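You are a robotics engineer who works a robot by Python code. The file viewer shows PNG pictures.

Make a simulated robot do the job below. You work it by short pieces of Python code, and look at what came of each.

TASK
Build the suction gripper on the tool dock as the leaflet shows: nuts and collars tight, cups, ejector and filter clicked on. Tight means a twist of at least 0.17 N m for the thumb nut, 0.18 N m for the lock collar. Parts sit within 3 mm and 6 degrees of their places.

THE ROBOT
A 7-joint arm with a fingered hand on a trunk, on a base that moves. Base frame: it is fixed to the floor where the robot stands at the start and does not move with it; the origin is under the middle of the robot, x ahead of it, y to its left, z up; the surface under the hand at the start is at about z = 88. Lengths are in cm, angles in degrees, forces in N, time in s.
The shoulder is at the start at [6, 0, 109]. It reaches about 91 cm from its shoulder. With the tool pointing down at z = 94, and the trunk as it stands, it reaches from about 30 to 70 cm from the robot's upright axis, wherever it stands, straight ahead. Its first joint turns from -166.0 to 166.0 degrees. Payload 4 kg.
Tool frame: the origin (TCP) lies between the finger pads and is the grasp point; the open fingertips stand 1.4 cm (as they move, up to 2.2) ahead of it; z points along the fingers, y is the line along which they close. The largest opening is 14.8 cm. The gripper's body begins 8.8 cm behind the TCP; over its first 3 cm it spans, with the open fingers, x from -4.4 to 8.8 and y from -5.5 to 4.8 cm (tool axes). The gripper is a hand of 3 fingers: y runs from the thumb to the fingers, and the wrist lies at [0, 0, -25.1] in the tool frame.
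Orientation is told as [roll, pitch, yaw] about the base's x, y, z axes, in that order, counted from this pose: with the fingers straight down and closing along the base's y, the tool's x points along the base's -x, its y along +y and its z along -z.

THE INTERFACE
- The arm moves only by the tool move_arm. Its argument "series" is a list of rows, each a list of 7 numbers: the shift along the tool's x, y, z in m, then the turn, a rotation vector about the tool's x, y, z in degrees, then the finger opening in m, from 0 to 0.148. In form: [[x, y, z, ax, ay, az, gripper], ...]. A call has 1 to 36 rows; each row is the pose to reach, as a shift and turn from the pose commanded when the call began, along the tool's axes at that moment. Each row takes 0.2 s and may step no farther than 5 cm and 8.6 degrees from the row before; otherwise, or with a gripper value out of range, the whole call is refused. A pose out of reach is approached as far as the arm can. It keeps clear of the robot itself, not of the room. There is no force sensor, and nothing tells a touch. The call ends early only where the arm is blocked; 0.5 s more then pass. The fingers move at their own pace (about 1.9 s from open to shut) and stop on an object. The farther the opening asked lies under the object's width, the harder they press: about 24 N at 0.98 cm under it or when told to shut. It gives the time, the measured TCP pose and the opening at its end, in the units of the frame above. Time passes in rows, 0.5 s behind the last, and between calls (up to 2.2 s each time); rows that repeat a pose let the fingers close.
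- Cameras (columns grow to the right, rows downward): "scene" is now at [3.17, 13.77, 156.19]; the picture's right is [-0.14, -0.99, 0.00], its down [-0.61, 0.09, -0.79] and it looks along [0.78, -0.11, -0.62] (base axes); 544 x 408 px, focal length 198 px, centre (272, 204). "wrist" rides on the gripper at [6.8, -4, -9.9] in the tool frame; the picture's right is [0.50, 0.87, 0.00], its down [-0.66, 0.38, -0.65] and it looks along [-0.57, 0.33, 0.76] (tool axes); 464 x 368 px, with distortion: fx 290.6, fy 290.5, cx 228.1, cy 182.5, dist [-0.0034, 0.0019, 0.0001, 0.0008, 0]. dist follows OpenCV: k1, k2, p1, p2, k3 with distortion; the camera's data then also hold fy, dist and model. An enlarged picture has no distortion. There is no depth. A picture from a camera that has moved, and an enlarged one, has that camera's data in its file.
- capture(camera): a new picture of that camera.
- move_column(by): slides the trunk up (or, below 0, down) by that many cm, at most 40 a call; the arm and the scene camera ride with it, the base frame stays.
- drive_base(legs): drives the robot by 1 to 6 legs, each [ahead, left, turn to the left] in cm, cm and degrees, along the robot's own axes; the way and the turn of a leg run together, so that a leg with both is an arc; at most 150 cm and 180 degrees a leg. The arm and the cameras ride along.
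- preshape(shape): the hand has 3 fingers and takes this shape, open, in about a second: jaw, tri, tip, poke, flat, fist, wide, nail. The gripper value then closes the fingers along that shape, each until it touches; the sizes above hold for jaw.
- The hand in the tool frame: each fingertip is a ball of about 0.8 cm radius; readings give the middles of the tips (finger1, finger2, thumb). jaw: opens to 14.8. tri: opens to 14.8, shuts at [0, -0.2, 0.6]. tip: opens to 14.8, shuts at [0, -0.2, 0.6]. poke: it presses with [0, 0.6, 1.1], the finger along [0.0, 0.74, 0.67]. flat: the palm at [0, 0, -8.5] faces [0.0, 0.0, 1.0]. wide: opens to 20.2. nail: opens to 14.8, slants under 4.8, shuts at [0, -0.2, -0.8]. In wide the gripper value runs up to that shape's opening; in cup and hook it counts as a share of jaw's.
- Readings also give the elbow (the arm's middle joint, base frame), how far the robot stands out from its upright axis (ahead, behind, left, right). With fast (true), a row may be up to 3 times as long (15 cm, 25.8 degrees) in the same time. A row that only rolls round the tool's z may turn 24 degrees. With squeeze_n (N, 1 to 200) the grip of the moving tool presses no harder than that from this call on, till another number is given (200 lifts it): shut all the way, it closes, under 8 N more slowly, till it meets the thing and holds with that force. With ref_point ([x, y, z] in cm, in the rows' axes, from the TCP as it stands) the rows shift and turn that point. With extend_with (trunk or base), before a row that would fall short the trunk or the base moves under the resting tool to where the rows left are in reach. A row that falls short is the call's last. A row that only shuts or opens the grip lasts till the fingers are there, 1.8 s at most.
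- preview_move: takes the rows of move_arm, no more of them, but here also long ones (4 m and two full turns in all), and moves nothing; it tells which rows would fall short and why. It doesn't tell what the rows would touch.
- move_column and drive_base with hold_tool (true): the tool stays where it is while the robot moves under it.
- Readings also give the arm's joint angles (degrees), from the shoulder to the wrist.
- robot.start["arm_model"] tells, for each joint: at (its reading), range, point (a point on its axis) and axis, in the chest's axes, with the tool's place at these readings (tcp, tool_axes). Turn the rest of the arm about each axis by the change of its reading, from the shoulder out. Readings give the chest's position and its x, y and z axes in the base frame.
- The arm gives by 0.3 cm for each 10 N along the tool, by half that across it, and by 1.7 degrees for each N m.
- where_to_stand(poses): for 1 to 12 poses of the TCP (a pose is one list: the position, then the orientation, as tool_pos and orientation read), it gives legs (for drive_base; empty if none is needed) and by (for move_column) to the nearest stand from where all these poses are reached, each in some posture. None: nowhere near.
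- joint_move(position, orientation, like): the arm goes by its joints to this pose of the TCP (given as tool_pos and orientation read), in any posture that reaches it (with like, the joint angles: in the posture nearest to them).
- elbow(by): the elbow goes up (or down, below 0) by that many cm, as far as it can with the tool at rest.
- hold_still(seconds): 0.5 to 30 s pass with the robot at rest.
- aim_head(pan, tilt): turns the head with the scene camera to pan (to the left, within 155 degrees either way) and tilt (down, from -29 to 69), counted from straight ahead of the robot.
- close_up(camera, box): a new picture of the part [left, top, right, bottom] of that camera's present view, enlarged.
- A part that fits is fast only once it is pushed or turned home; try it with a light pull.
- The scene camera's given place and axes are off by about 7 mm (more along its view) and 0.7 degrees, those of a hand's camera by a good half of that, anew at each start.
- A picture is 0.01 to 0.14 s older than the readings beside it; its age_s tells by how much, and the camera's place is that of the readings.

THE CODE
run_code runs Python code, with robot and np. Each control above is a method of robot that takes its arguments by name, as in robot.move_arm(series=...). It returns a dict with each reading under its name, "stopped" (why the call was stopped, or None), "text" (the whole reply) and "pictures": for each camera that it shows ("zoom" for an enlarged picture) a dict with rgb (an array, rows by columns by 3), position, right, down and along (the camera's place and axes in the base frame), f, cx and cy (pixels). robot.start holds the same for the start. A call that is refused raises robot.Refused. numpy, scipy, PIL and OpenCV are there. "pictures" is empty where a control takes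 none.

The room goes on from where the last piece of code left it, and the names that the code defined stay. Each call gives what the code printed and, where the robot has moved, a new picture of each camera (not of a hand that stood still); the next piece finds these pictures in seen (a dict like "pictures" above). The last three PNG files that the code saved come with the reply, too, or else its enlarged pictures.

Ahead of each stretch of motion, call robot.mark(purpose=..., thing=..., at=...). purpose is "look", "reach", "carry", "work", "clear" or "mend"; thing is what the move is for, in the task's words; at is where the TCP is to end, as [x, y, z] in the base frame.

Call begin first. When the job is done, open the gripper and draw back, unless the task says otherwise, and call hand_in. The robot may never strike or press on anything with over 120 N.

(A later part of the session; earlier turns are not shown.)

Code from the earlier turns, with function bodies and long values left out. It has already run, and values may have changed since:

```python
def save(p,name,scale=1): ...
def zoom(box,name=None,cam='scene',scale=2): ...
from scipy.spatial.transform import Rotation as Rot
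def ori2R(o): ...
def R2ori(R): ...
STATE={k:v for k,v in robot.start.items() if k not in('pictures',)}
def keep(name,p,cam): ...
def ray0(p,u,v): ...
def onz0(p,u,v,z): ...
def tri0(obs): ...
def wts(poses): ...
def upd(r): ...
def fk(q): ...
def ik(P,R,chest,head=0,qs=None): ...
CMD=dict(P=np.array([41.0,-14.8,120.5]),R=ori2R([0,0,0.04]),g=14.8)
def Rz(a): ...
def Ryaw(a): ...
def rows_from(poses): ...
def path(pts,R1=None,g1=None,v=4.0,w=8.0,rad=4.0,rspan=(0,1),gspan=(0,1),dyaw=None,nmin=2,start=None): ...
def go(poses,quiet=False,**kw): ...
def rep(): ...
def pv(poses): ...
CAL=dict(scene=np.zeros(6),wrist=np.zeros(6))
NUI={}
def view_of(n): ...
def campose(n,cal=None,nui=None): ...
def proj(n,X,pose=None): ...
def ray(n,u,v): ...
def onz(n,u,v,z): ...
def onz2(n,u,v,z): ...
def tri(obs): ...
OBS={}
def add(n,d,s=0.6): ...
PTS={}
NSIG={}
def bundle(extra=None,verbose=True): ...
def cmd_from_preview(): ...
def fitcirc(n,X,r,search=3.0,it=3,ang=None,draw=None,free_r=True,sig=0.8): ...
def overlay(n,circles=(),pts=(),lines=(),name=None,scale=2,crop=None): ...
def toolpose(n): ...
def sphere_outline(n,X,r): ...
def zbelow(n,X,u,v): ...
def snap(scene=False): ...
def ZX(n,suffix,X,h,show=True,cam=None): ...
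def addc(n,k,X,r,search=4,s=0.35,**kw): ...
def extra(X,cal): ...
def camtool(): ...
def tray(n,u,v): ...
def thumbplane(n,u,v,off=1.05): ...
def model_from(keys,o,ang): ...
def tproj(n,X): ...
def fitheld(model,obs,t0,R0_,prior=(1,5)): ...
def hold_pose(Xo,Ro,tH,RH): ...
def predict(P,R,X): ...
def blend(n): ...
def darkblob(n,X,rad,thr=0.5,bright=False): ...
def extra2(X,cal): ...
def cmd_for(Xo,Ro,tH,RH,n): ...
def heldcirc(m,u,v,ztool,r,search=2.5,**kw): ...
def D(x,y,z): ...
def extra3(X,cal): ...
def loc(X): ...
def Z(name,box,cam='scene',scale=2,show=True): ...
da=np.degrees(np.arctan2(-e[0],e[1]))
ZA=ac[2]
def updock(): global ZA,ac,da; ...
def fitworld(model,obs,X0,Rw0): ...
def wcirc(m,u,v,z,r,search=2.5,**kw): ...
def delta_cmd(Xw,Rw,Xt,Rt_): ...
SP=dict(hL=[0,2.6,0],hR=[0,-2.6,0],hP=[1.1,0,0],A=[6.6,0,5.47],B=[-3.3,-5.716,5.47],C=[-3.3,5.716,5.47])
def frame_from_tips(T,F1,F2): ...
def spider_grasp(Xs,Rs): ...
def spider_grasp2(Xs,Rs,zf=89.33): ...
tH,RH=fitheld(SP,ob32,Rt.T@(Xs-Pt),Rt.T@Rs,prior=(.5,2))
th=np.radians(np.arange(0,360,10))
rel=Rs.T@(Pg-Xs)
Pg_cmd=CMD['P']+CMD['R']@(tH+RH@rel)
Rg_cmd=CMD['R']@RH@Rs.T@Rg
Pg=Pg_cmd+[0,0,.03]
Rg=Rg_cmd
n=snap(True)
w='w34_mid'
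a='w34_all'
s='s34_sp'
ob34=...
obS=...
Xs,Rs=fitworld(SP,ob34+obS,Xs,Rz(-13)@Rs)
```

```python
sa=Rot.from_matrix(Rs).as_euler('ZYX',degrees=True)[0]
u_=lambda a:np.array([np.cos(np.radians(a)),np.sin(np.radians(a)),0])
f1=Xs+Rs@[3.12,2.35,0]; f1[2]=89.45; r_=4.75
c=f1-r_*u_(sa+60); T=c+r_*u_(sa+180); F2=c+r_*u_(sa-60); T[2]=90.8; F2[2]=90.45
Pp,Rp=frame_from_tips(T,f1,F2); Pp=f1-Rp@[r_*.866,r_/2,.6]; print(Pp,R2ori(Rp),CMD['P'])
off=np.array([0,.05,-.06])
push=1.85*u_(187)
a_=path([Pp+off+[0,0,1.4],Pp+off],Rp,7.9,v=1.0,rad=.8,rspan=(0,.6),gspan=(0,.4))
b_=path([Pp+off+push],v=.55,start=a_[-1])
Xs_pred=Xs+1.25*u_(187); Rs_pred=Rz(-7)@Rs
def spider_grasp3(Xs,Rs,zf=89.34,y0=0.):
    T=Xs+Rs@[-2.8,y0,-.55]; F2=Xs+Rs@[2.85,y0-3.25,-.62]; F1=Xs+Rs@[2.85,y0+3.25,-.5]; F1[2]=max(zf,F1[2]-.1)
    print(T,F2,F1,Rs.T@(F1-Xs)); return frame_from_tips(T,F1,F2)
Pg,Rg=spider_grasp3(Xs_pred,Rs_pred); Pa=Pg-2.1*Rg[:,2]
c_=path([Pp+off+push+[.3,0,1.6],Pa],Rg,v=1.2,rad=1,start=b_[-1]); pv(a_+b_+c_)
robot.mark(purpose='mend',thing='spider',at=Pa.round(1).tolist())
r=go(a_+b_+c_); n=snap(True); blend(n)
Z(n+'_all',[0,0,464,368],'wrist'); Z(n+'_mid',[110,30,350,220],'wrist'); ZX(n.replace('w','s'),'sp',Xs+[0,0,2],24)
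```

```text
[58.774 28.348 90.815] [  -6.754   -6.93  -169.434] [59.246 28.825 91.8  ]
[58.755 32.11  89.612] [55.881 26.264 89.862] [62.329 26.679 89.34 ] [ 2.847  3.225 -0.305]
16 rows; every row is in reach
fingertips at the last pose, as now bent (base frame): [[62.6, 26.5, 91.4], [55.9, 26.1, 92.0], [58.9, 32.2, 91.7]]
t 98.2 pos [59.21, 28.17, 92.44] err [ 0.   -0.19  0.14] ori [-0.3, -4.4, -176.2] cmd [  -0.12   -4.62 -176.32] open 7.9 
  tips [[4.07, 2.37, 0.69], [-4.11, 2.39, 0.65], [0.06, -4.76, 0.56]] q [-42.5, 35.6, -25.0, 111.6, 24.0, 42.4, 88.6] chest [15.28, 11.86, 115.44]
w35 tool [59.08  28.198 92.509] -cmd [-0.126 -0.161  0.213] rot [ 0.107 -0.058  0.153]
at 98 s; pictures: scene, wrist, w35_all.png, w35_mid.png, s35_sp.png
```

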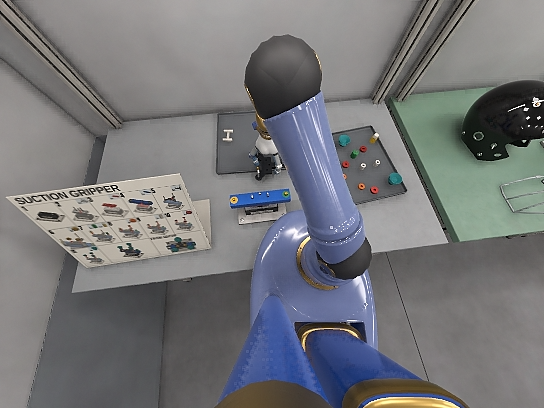

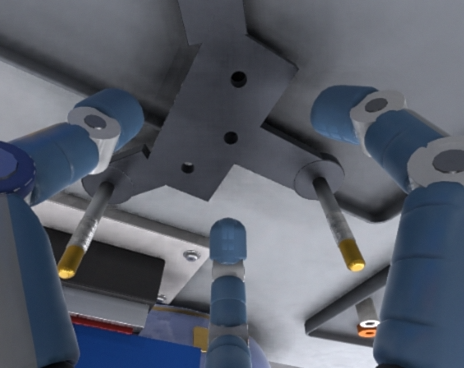

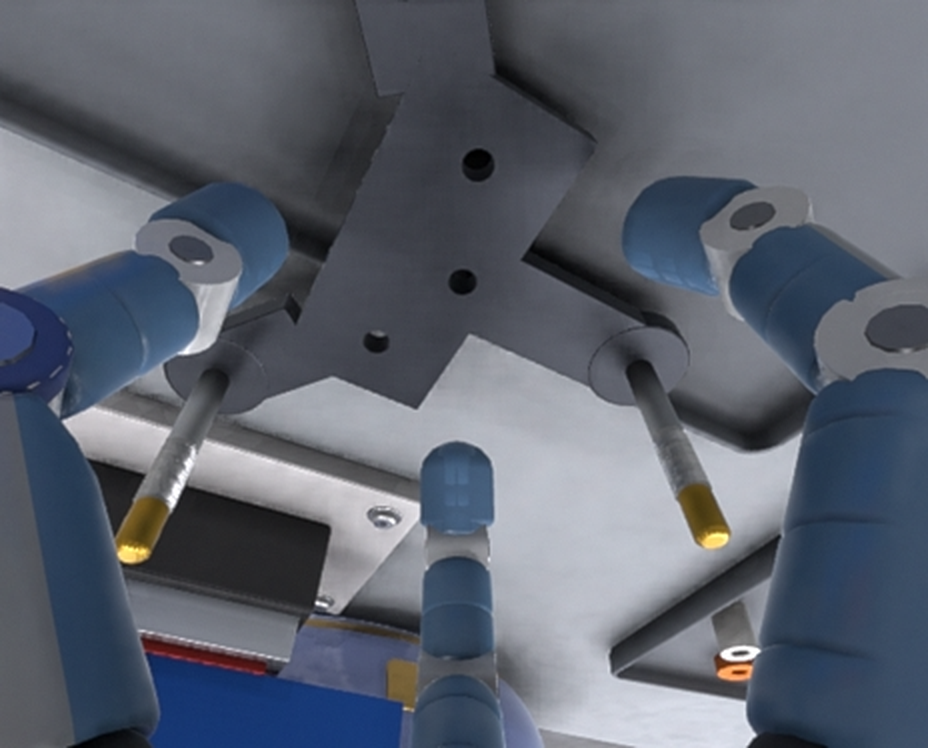

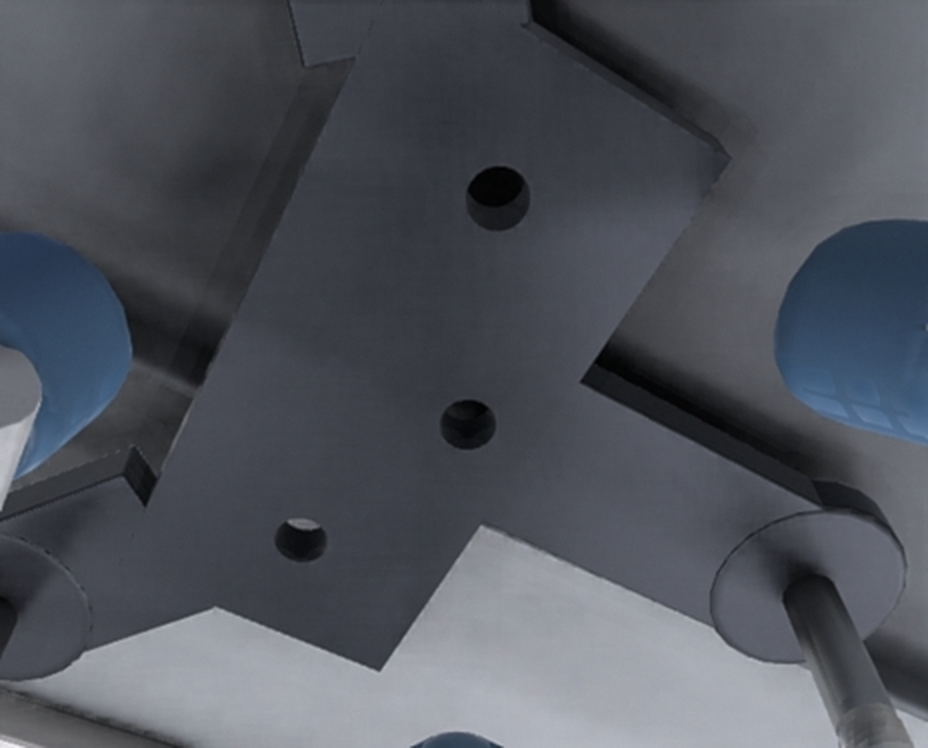

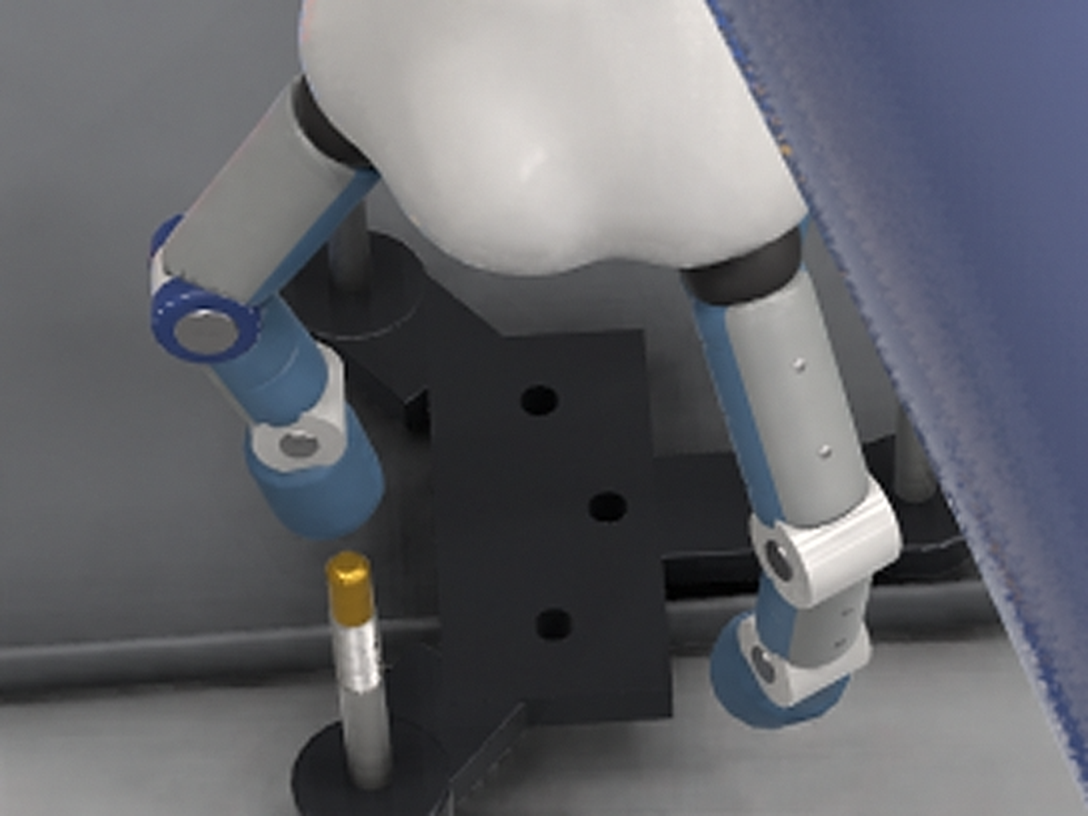

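```python
w='w35_mid'; a='w35_all'; s='s35_sp'
ob35=[(w,'hL',498,198,.4),(w,'hP',468,424,.4),(w,'hR',301,540,.4),(w,'FL',733,159,.6),(w,'FR',380,672,.6),(w,'aL',580,382,.6),(w,'aR',481,524,.6),(w,'nR',147,509,.7),(w,'eR',215,606,.7),(w,'eL',522,25,.7),(a,'A',714,539,.5),(a,'B',133,555,.5)]
obS=[(s,'hL',539,400,.7),(s,'hP',608,507,.7),(s,'hR',553,624,.7),(s,'FL',642,330,1),(s,'eL',503,337,1),(s,'B',348,564,1.2)]
Pt,Rt=toolpose('w35')
tH,RH=fitheld(SP,ob35,Rt.T@(Xs_pred-Pt),Rt.T@Rs_pred,prior=(.5,2)); print('from this view',Pt+Rt@tH,(Rt@RH)[:,2])
Xs,Rs=fitworld(SP,ob35+obS,Xs_pred,Rs_pred); print(Xs,Rs[:,2],Rot.from_matrix(Rs).as_euler('ZYX',degrees=True))
for nm,c in dict(A=[6.6,0],B=[-3.3,-5.716],C=[-3.3,5.716]).items():
    print(nm,'lowest',min((Xs+Rs@[c[0]+1.4*np.cos(t),c[1]+1.4*np.sin(t),-.66])[2] for t in th).round(2))
for v in([2,3.1,0],[2,2.3,0],[2,-3,0],[-2,0,0]): print(v,(Xs+Rs@v).round(2))
Pg,Rg=spider_grasp3(Xs,Rs,y0=-.1)
rimx=lambda y:57.72-(y-26.5)*.072
for nm,t in dict(th_open=[0,-4.75,.6],th=[0,-3.6,.6],f2_open=[-4.11,2.38,.6],f2=[-3.2,1.85,.6],f2_slid=[-2.4,1.7,.5],f1_open=[4.11,2.38,.6],f1=[3.2,1.85,.6]).items():
    X=Pg+Rg@t; print(nm,X.round(2),'from rim',round(X[0]-rimx(X[1]),2),'in spider',(Rs.T@(X-Xs)).round(2))
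```

```text
held [ 0.437 -1.137  2.091 -0.772  0.216 -0.467] +- [0.008 0.006 0.017 0.171 0.208 0.094] res [-0.8  1.   0.2  1.3  0.4  0.9  0.8 -1.6  1.1 -0.9 -0.3 -0.1  2.6 -2.4 -1.8  1.  -2.  -0.6  0.7  1.1 -0.5 -1.  -1.2 -1. ]
from this view [59.371 29.432 90.271] [0.125 0.004 0.992]
world [17.077 -4.023 90.243] [ -5.801   6.457 -93.349] +- [0.006 0.005 0.009 0.155 0.135 0.088] res [-0.4  0.5  0.   1.1 -0.1  1.2  0.  -1.5  0.4  0.1 -0.6 -0.2  2.2 -2.2 -2.   1.  -2.6 -0.1  1.2  1.1  0.  -2.6 -2.1 -1.7  1.  -0.5  1.  -0.3  1.8  0.1  1.5
 -1.5 -1.  -1.1  1.6  2.2]
[59.359 29.426 90.243] [0.135 0.006 0.991] [-86.061   0.176  -7.748]
A lowest 89.38
B lowest 90.18
C lowest 88.64
[2, 3.1, 0] [62.56 27.64 89.82]
[2, 2.3, 0] [61.77 27.59 89.93]
[2, -3, 0] [56.53 27.23 90.64]
[-2, 0, 0] [59.22 31.42 90.25]
[58.994 32.209 89.72 ] [56.16  26.35  90.072] [62.601 26.795 89.34 ] [ 2.85   3.147 -0.475]
th_open [58.92 33.19 89.72] from rim 1.69 in spider [-3.78 -0.1  -0.55]
th [59.   32.04 89.72] from rim 1.68 in spider [-2.63 -0.1  -0.55]
f2_open [55.34 25.8  90.17] from rim -2.43 in spider [ 3.35 -4.21 -0.64]
f2 [56.21 26.39 90.07] from rim -1.52 in spider [ 2.82 -3.3  -0.62]
f2_slid [57.   26.59 90.08] from rim -0.71 in spider [ 2.67 -2.5  -0.5 ]
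f1_open [63.49 26.36 89.24] from rim 5.76 in spider [ 3.35  4.01 -0.45]
f1 [62.55 26.83 89.35] from rim 4.85 in spider [ 2.82  3.1  -0.48]
at 98 s; pictures: none, as the robot has not moved
```

```python
Pg,Rg=spider_grasp3(Xs,Rs,zf=89.37,y0=-.35)
rel=Rs.T@(Pg-Xs); Pg_cmd=CMD['P']+CMD['R']@(tH+RH@rel); Rg_cmd=CMD['R']@RH@Rs.T@Rg; print(Pg,Pg_cmd,R2ori(Rg_cmd))
Pg=Pg_cmd; Rg=Rg_cmd
robot.mark(purpose='mend',thing='spider',at=Pg.round(1).tolist())
r=go(path([Pg],Rg,7.3,v=.8,gspan=(.7,1)))
r=go([(Pg,Rg,1.0)],squeeze_n=11); n=snap(True); blend(n)
Z(n+'_mid',[100,60,360,266],'wrist'); ZX(n.replace('w','s'),'sp',Xs+[0,0,1],20)
```

```text
[58.746 32.192 89.754] [55.912 26.332 90.105] [62.354 26.778 89.37 ] [ 2.85   2.897 -0.478]
[59.072 28.437 90.339] [59.114 28.527 90.272] [  -0.17    -6.029 -175.974]
t 99.5 pos [59.06, 28.47, 90.38] err [-0.05 -0.06  0.11] ori [-0.3, -5.8, -176.1] cmd [  -0.17   -6.03 -175.97] open 7.27 
  tips [[3.97, 2.23, 0.67], [-3.76, 2.32, 0.67], [-0.06, -4.48, 0.61]] q [-41.2, 38.8, -23.5, 110.4, 25.3, 41.8, 87.6] chest [15.28, 11.85, 115.44]
t 100.6 pos [59.07, 28.48, 90.36] err [-0.04 -0.05  0.09] ori [-0.3, -5.8, -176.1] cmd [  -0.17   -6.03 -175.97] open 4.67 
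  tips [[2.56, 1.7, 0.55], [-2.35, 1.56, 0.63], [0.0, -3.47, 0.52]] q [-41.1, 38.8, -23.5, 110.5, 25.4, 41.7, 87.5] chest [15.29, 11.87, 115.43]
w36 tool [59.096 28.474 90.301] -cmd [-0.018 -0.052  0.029] rot [ 0.142 -0.226 -0.101]
at 101 s; pictures: scene, wrist, w36_mid.png, s36_sp.png
```

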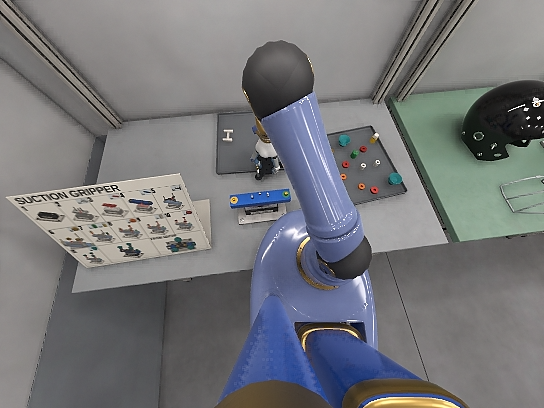

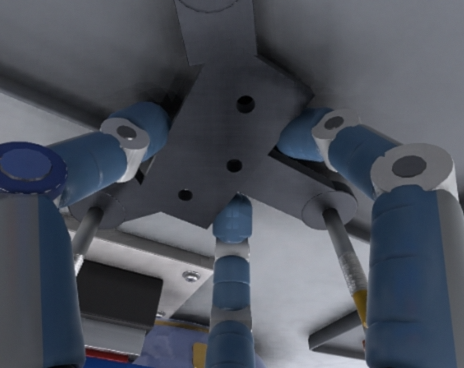

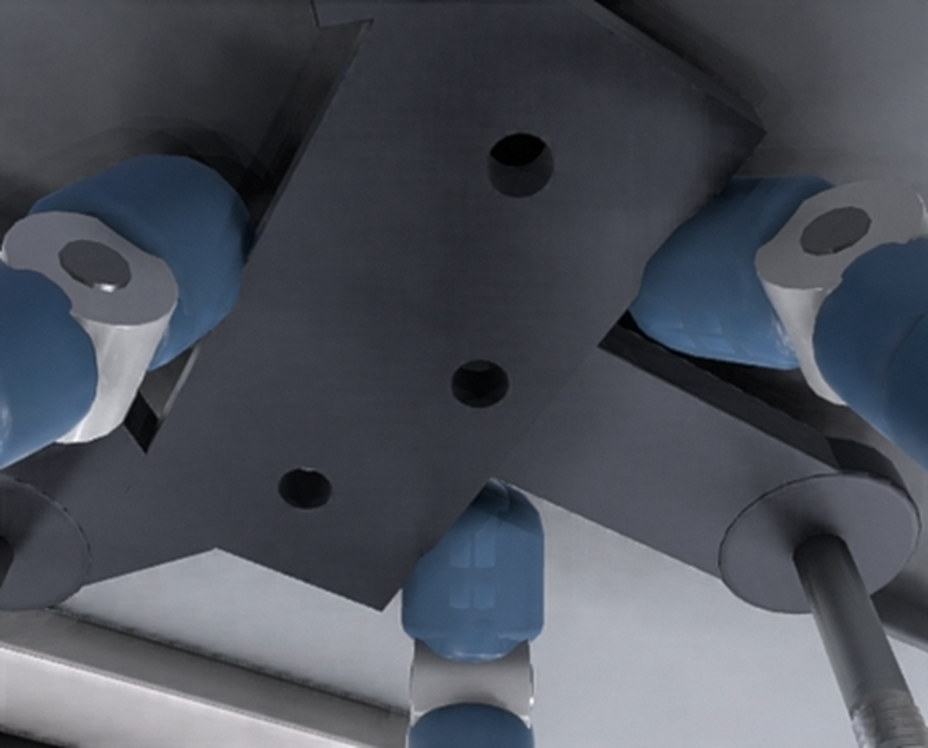

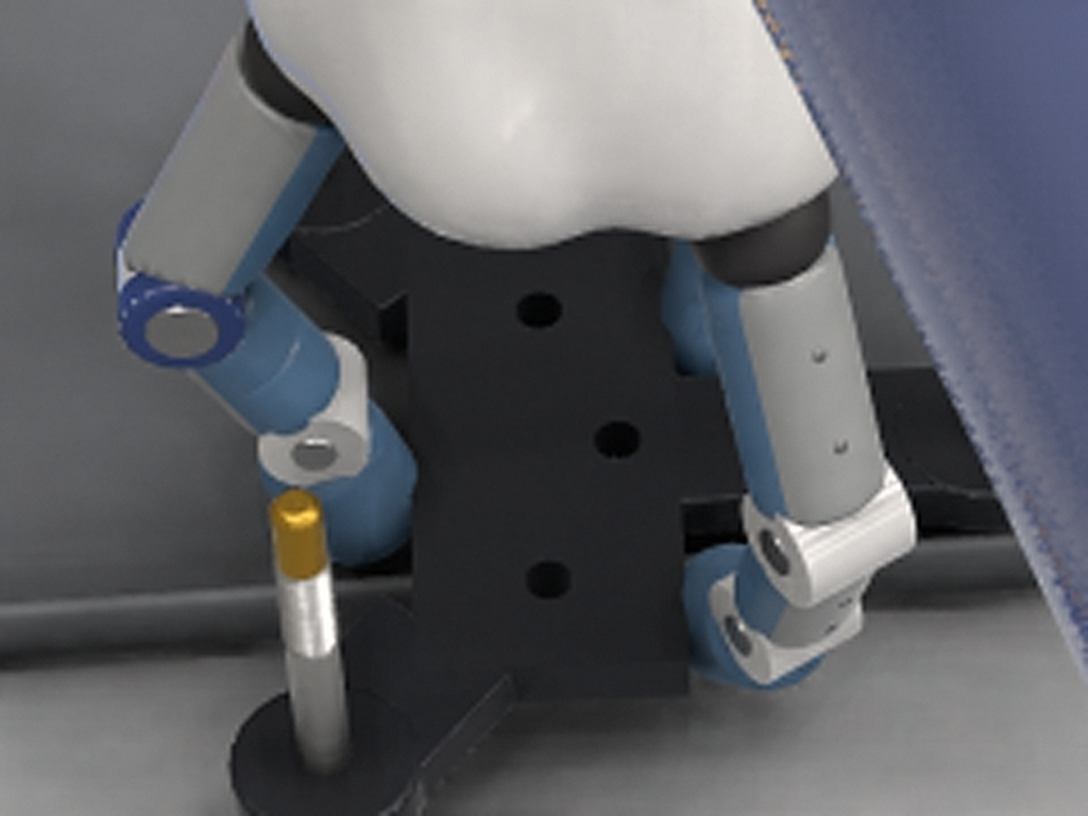

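```python
w='w36_mid'
tH,RH=fitheld(SP,[(w,'hL',521,165,.4),(w,'hP',480,384,.4),(w,'hR',305,488,.4),(w,'FL',767,132,.6),(w,'FR',382,610,.6),(w,'aL',597,347,.6),(w,'aR',493,477,.6),(w,'nR',146,456,.7),(w,'eR',215,547,.7),(w,'pA',820,541,1)],tH-[0,0,2],RH,prior=(1,3))
for t in STATE['fingertips']: print('tip in spider',RH.T@(np.array(t)-tH))
robot.mark(purpose='carry',thing='spider',at=(Pg+[0,0,2]).round(1).tolist())
r=go(path([Pg+[0,0,2]],v=.8)); n=snap(); blend(n)
Z(n+'_mid',[100,60,360,266],'wrist')
```

```text
held [ 0.401 -0.935  0.127 -0.122  0.727  1.597] +- [0.013 0.01  0.025 0.267 0.266 0.117] res [-0.9  1.   0.3 -0.5  0.9  0.7  1.3 -0.3  0.7  0.7 -0.4 -1.3 -0.4 -2.   0.   0.3 -1.1 -0.3 -1.2  1.9]
tip in spider [ 2.586  2.23  -0.351]
tip in spider [ 2.554 -2.677 -0.597]
tip in spider [-2.527 -0.443 -0.404]
t 101.9 pos [59.13, 28.56, 92.21] err [ 0.02  0.03 -0.06] ori [-0.3, -5.8, -176.1] cmd [  -0.17   -6.03 -175.97] open 4.47 
  tips [[2.29, 1.44, 0.5], [-2.01, 1.37, 0.5], [0.01, -3.53, 0.74]] q [-42.2, 36.4, -24.7, 110.3, 23.9, 44.2, 88.9] chest [15.29, 11.86, 115.44]
w37 tool [59.1   28.506 92.486] -cmd [-0.014 -0.021  0.214] rot [ 0.033 -0.1   -0.17 ]
at 102 s; pictures: scene, wrist, w37_mid.png
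```

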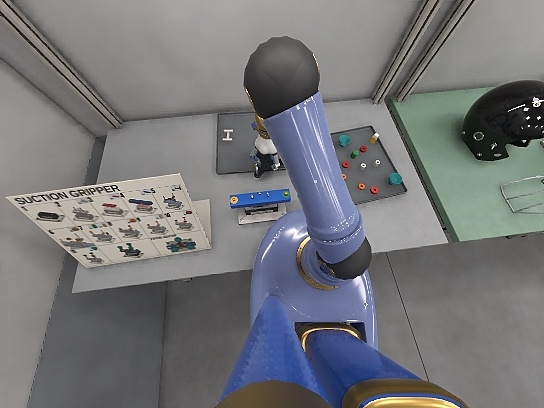

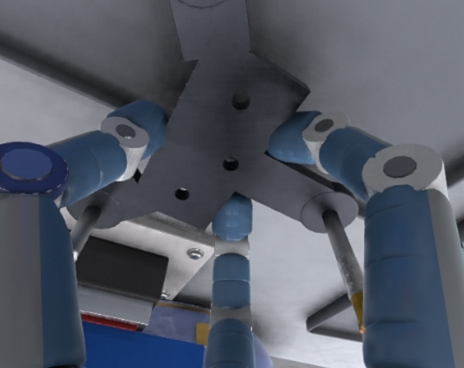

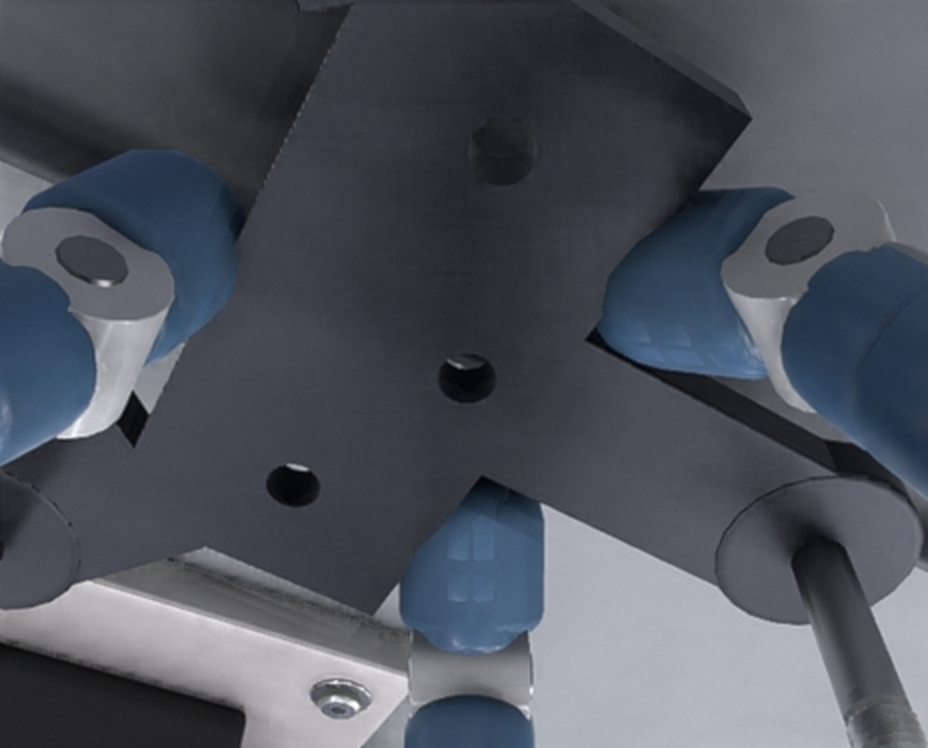

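```python
w='w37_mid'
tH,RH=fitheld(SP,[(w,'hL',503,151,.5),(w,'hP',467,378,.4),(w,'hR',293,485,.4),(w,'FL',751,118,.6),(w,'FR',372,616,.7),(w,'aL',585,339,.6),(w,'aR',482,475,.6),(w,'nR',134,448,.7),(w,'eR',203,546,.7),(w,'pA',819,549,1)],tH,RH,prior=(1,3))
hs=[RH.T@(np.array(t)-tH) for t in STATE['fingertips']]; print(np.array(hs))
if max(h[2] for h in hs)<-.2:
    Ph,Rh=hold_pose(D(3.4,0,ZA+5.24+.66+1.3),Rz(da),tH,RH); print(Ph,R2ori(Rh))
    ps=path([[CMD['P'][0]-1,CMD['P'][1]+.5,102.8],Ph],Rh,v=3.0,w=7,rad=5,rspan=(0,.9)); pv(ps)
    robot.mark(purpose='carry',thing='spider',at=Ph.round(1).tolist())
    r=go(ps); n=snap(True); blend(n)
    Z(n+'_mid',[100,60,360,266],'wrist'); Z(n+'_top',[100,0,280,143],'wrist'); ZX(n.replace('w','s'),'dock',D(2,0,100),40)
```

```text
held [ 0.412 -1.13   0.15  -2.928 -1.552 -0.616] +- [0.013 0.01  0.026 0.289 0.31  0.127] res [-0.3  0.7  0.3 -0.6  0.7  0.6  1.  -0.6  0.8 -0.1 -1.  -0.2 -0.4 -1.4 -0.   1.2 -0.8 -0.7 -1.2  1.9]
[[ 2.528  1.93  -0.37 ]
 [ 2.503 -2.363 -0.626]
 [-2.423 -0.399 -0.487]]
[ 46.459  31.386 101.875] [ -3.001   3.47  -81.944]
18 rows; every row is in reach
fingertips at the last pose, as now bent (base frame): [[47.5, 33.9, 101.5], [48.1, 29.6, 101.2], [42.9, 30.9, 101.4]]
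t 105.9 pos [46.47, 31.46, 101.97] err [0.01 0.07 0.1 ] ori [-3.2, 3.4, -81.8] cmd [ -3.     3.47 -81.94] open 4.46 
  tips [[2.29, 1.44, 0.5], [-2.01, 1.37, 0.5], [0.01, -3.53, 0.74]] q [-39.9, 7.3, -5.9, 130.3, 7.5, 44.1, 20.2] chest [15.29, 11.86, 115.44]
w38 tool [ 46.355  31.412 102.112] -cmd [-0.104  0.026  0.238] rot [-0.052  0.19   0.19 ]
at 106 s; pictures: scene, wrist, w38_mid.png, w38_top.png, s38_dock.png
```

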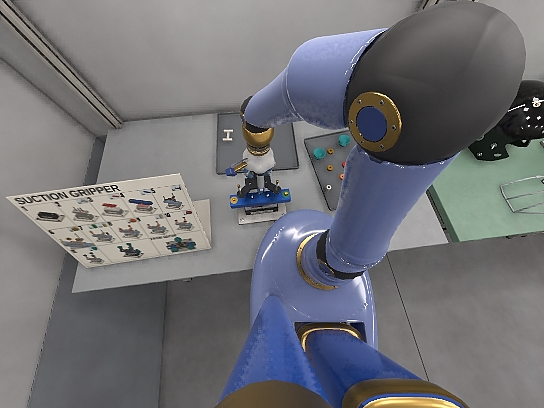

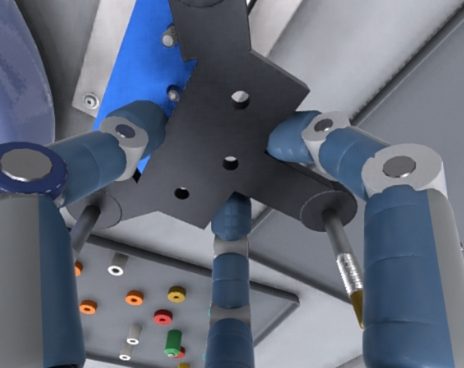

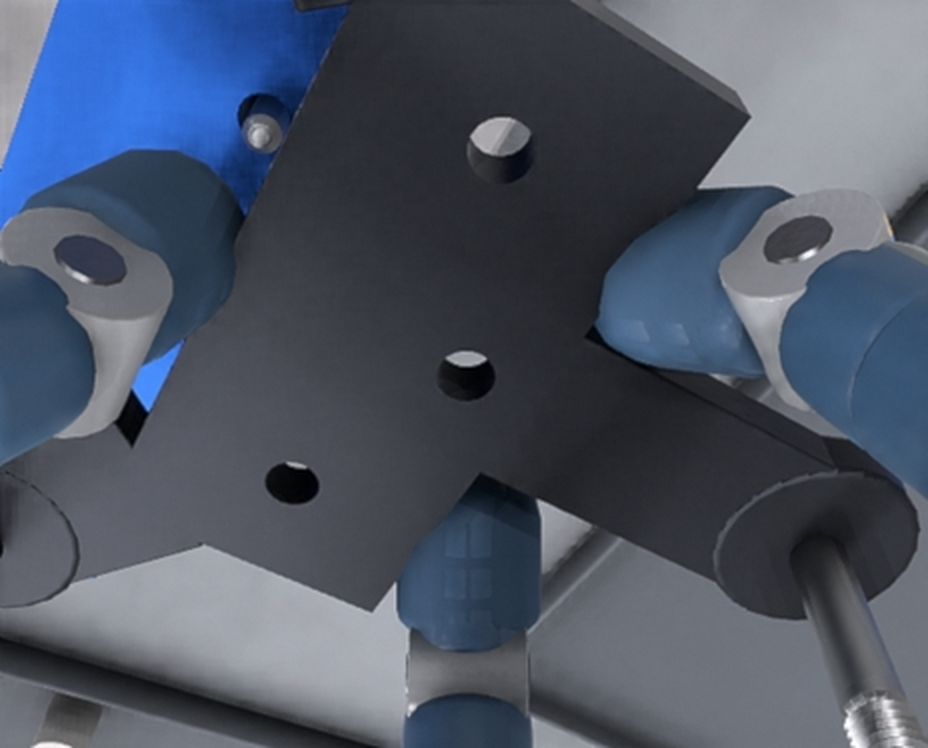

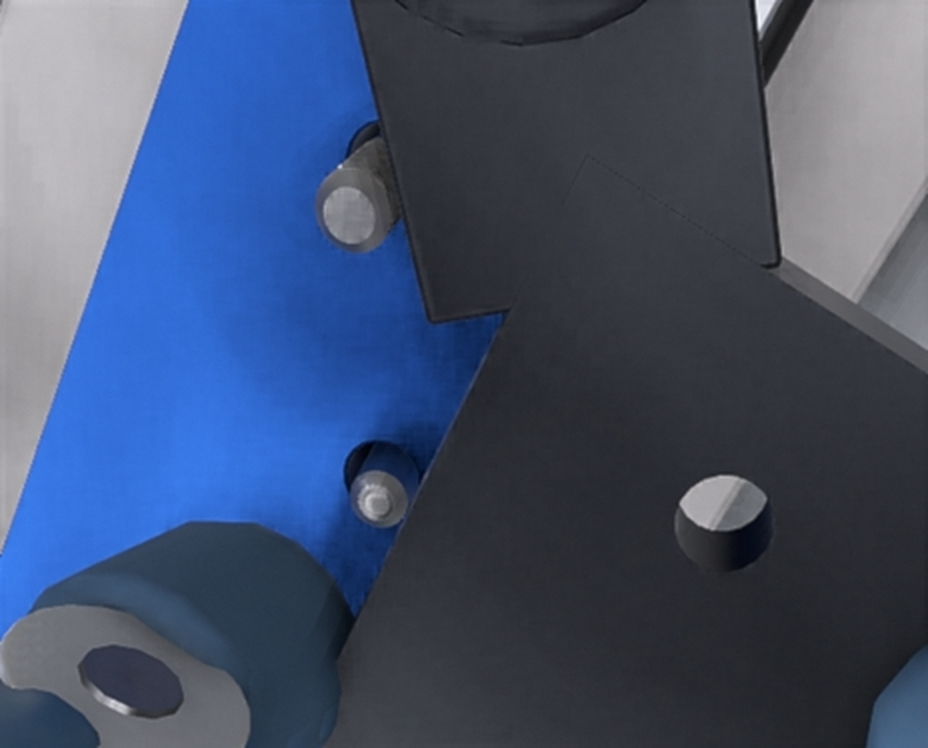

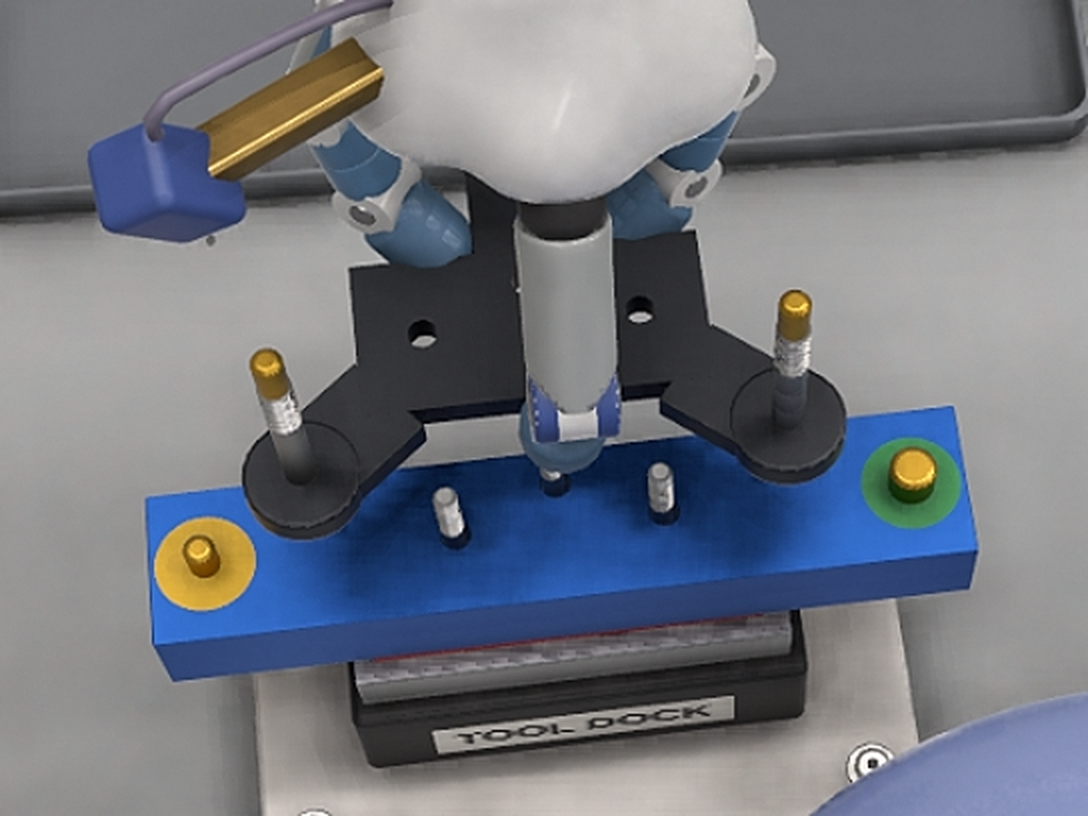

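```python
m='w38_top'; addc(m,'sL',onz2(m,349,215,PTS['sL'][2]),.2,2.5,s=.4); add(m,dict(sP=(376,503)),.7)
mm=ZX('w38','scNR',PTS['scNR'],20,show=False); u,v=darkblob(mm,PTS['scNR'],22); OBS[(mm,'scNR')]=(u,v,2.0)
Z('w38_tray',[70,240,220,359],'wrist',show=False)
for k,r0 in(('or1',.42),('or3',.42),('colB',.4),('nut1',.28)): addc('w38_tray',k,onz('w38_tray',*darkblob('w38_tray',PTS[k],7),PTS[k][2]),r0,2.5,s=.5)
m='s38_dock'; add(m,dict(sL=(444,495),sR=(659,471),MNR=(977,550),MNL=(153,646)),.8)
addc(m,'RG',onz2(m,911,483,97.6),1.255,3); addc(m,'RY',onz2(m,204,563,97.6),1.255,3)
u,v=darkblob(m,PTS['scNR'],4); OBS[(m,'scNR')]=(u,v,.4)
NSIG['w38']=np.array([.07,.07,.1,.1,.1,.1])
F,sd=bundle(extra3,verbose=False); print(CAL,NUI['w38']); updock()
w='w38_mid'; s='s38_dock'; zt=ZA+7.2
SP.update(pC=[-3.3,5.716,0],nL=[-2,3.12,0])
obs=[(w,'hL',501,150,.4),(w,'hP',466,375,.4),(w,'hR',292,483,.4),(w,'FL',750,116,.6),(w,'FR',372,612,.6),(w,'aL',584,337,.6),(w,'aR',481,472,.6),(w,'nR',132,447,.7),(w,'eR',202,543,.7),
(s,'hL',422,334,.4),(s,'hR',639,309,.4),(s,'FL',350,268,.6),(s,'FR',695,230,.6),(s,'B',796,302,.7),(s,'C',266,361,.7),(s,'pB',*wcirc(s,788,419,zt,1.4,free_r=False),.4),(s,'pC',*wcirc(s,301,473,zt,1.4,free_r=False),.4)]
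Xw,Rw=fitworld(SP,obs,D(3.4,0,zt),Rz(da))
```

```text
w38_top sL [41.58  33.768 99.856] r 0.198 rms 0.18 used 1.00
w38_tray or1 [50.269 -8.062 89.263] r 0.410 rms 0.39 used 1.00
w38_tray or3 [54.564 -1.357 89.264] r 0.419 rms 0.35 used 1.00
w38_tray colB [60.335 -3.19  89.368] r 0.394 rms 0.39 used 0.81
w38_tray nut1 [58.713  3.522 89.491] r 0.298 rms 0.37 used 0.82
s38_dock RG [43.02  22.436 97.6  ] r 1.241 rms 0.15 used 0.94
s38_dock RY [40.776 39.888 97.6  ] r 1.249 rms 0.16 used 1.00
{'scene': array([-0.121,  0.   , -0.223,  0.528, -0.11 , -0.212]), 'wrist': array([ 0.156, -0.048,  0.025,  0.019, -0.416,  0.356])} [-0.007  0.009  0.005  0.023 -0.001  0.032]
dock [41.904 31.196 94.612] 7.45895365090145
  circ r 1.368 rms 0.33 used 0.82
  circ r 1.377 rms 0.33 used 0.69
world [  3.355   0.047 101.887] [0.431 0.818 0.16 ] +- [0.007 0.006 0.015 0.161 0.155 0.082] res [ 0.1  0.8 -0.2  0.5  0.7  0.   0.5 -0.3  0.3 -0.3 -1.4 -0.5 -0.6 -1.5  0.5  0.9 -0.6 -0.4 -0.1 -0.6  0.9  0.2 -1.6 -0.1  0.7 -0.5 -0.1  0.4 -1.   0.8  0.9
 -0.2 -1.2 -0.1]
at 106 s; pictures: 363_zoom.png, 364_zoom.png
```

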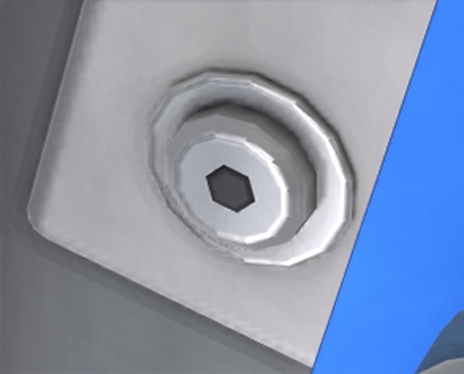

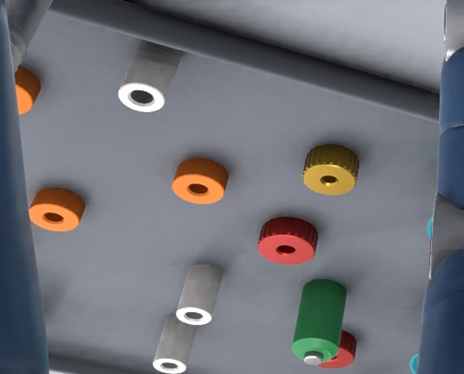

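```python
P1,R1=delta_cmd(Xw,Rw,D(0,0,ZA+5.24+.66+.3),Rz(da))
a_=path([P1+[0,0,.8],P1],R1,v=1.5,rad=.8,rspan=(0,.7)); b_=path([P1-[0,0,1.15]],v=.35,start=a_[-1]); pv(a_+b_)
robot.mark(purpose='carry',thing='spider',at=(P1-[0,0,1.15]).round(1).tolist())
r=go(a_+b_); n=snap(True); blend(n)
Z(n+'_mid',[100,60,360,266],'wrist'); s=ZX(n.replace('w','s'),'dock',D(0,0,99),36)
```

```text
10 rows; every row is in reach
fingertips at the last pose, as now bent (base frame): [[44.2, 33.4, 99.3], [44.8, 29.1, 99.0], [39.5, 30.4, 99.1]]
t 108.0 pos [43.2, 30.77, 99.76] err [ 0.06 -0.13  0.09] ori [-2.3, 3.4, -82.2] cmd [ -2.19   3.03 -82.06] open 4.4 
  tips [[2.29, 1.44, 0.5], [-2.01, 1.37, 0.5], [0.01, -3.53, 0.74]] q [-41.6, 5.5, -4.3, 138.0, 7.4, 37.2, 23.6] chest [15.28, 11.86, 115.44]
w39 tool [43.012 30.86  99.842] -cmd [-0.125 -0.04   0.172] rot [ 0.276  0.125 -0.086]
at 108 s; pictures: scene, wrist, w39_mid.png, s39_dock.png
```

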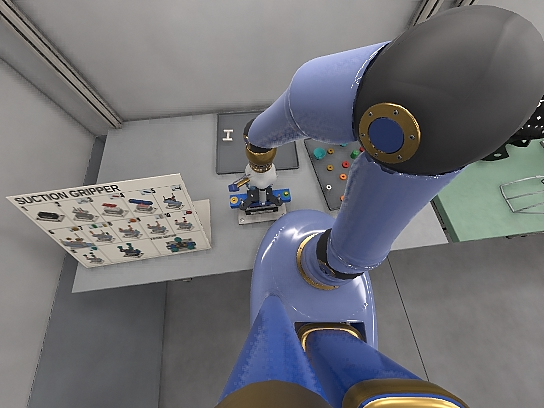

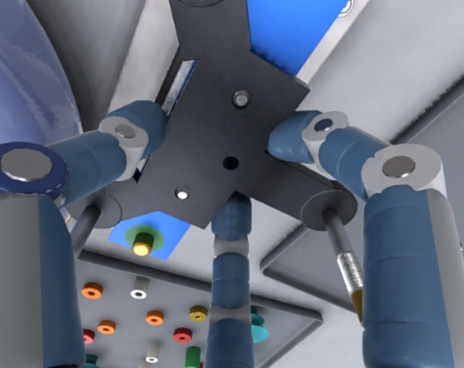

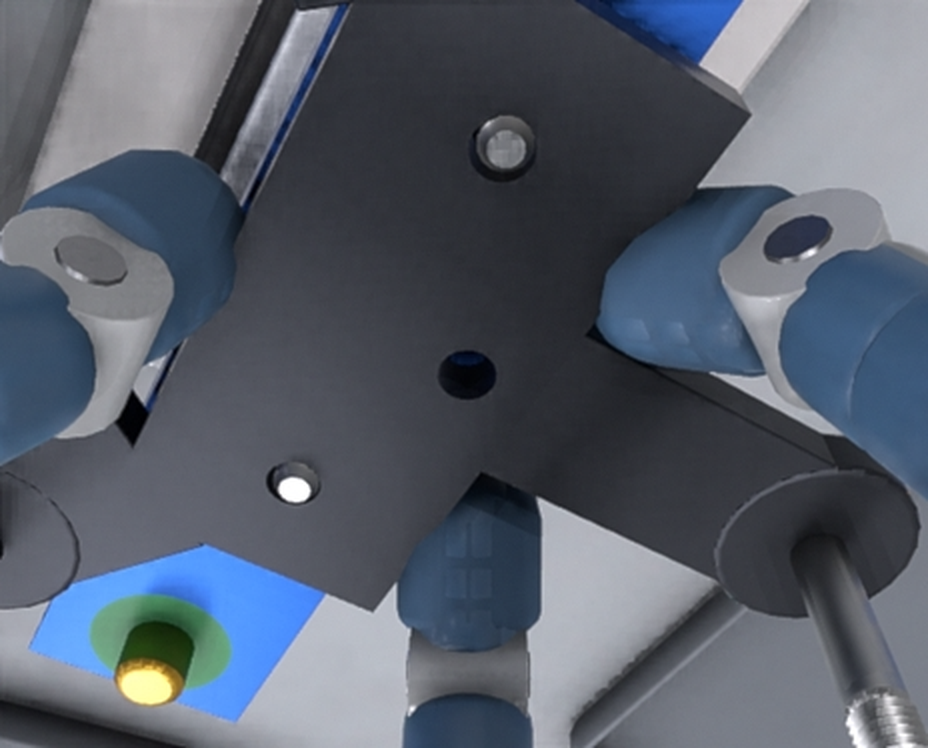

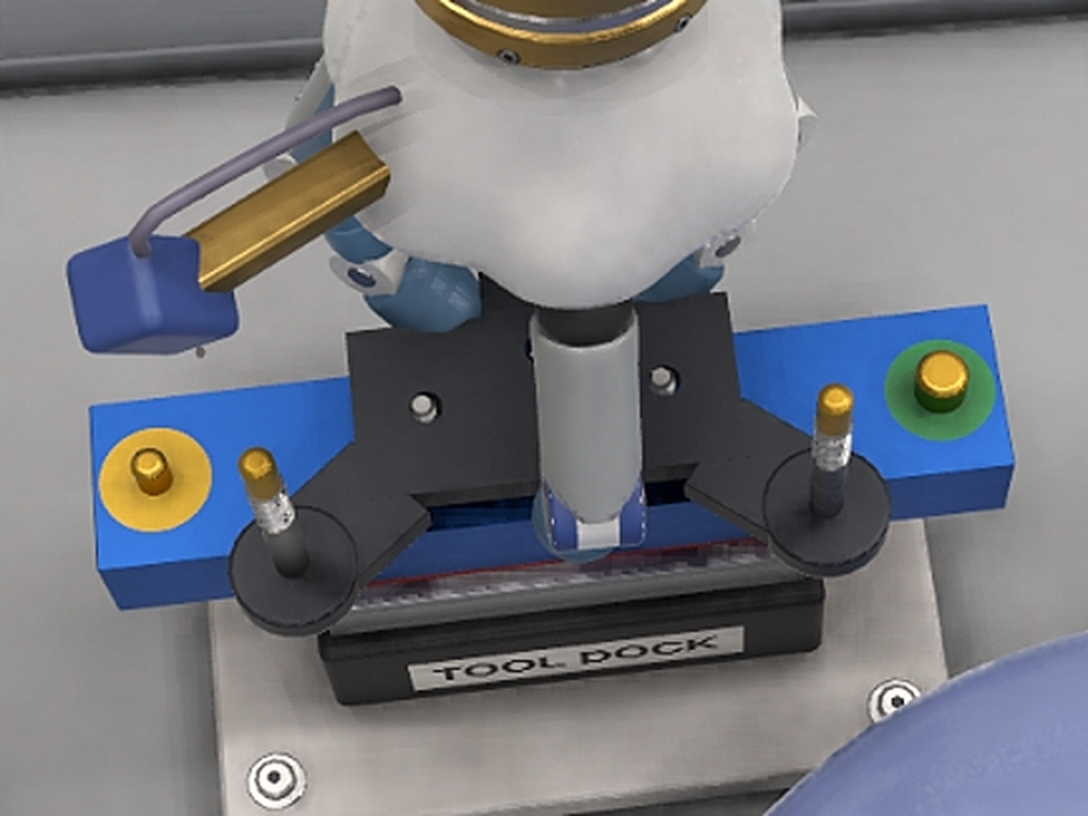

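```python
P2=CMD['P']-[0,0,1.0]
robot.mark(purpose='carry',thing='spider',at=P2.round(1).tolist())
r=go(path([P2],v=.5),quiet=True)
Pn=np.array([58.7+8.3-4,3.5+8.85+2,102.5])
robot.mark(purpose='clear',thing='spider',at=Pn.round(1).tolist())
r=go([(P2,CMD['R'],6.3)]*3,quiet=True)
ps=path([P2+[0,0,9.5],Pn],Ryaw(-63),6.3,v=4.0,rad=2.5,rspan=(.25,1)); pv(ps)
r=go(ps); n=snap(True); blend(n)
s=ZX(n.replace('w','s'),'dock',D(0,0,99),36); Z(n+'_all',[0,0,464,368],'wrist')
```

```text
12 rows; every row is in reach
fingertips at the last pose, as now bent (base frame): [[63.2, 18.3, 101.9], [66.3, 12.2, 101.9], [59.4, 12.5, 101.9]]
t 113.7 pos [62.99, 14.35, 102.47] err [-0.01  0.   -0.03] ori [-0.1, 0.1, -62.9] cmd [ -0.  -0. -63.] open 6.36 
  tips [[3.42, 1.96, 0.5], [-3.42, 1.98, 0.65], [-0.02, -4.03, 0.66]] q [-19.7, 20.9, -19.5, 110.6, 9.1, 50.2, -31.7] chest [15.28, 11.85, 115.39]
w40 tool [ 62.848  14.268 102.582] -cmd [-0.152 -0.082  0.082] rot [0.089 0.186 0.207]
at 114 s; pictures: scene, wrist, s40_dock.png, w40_all.png
```

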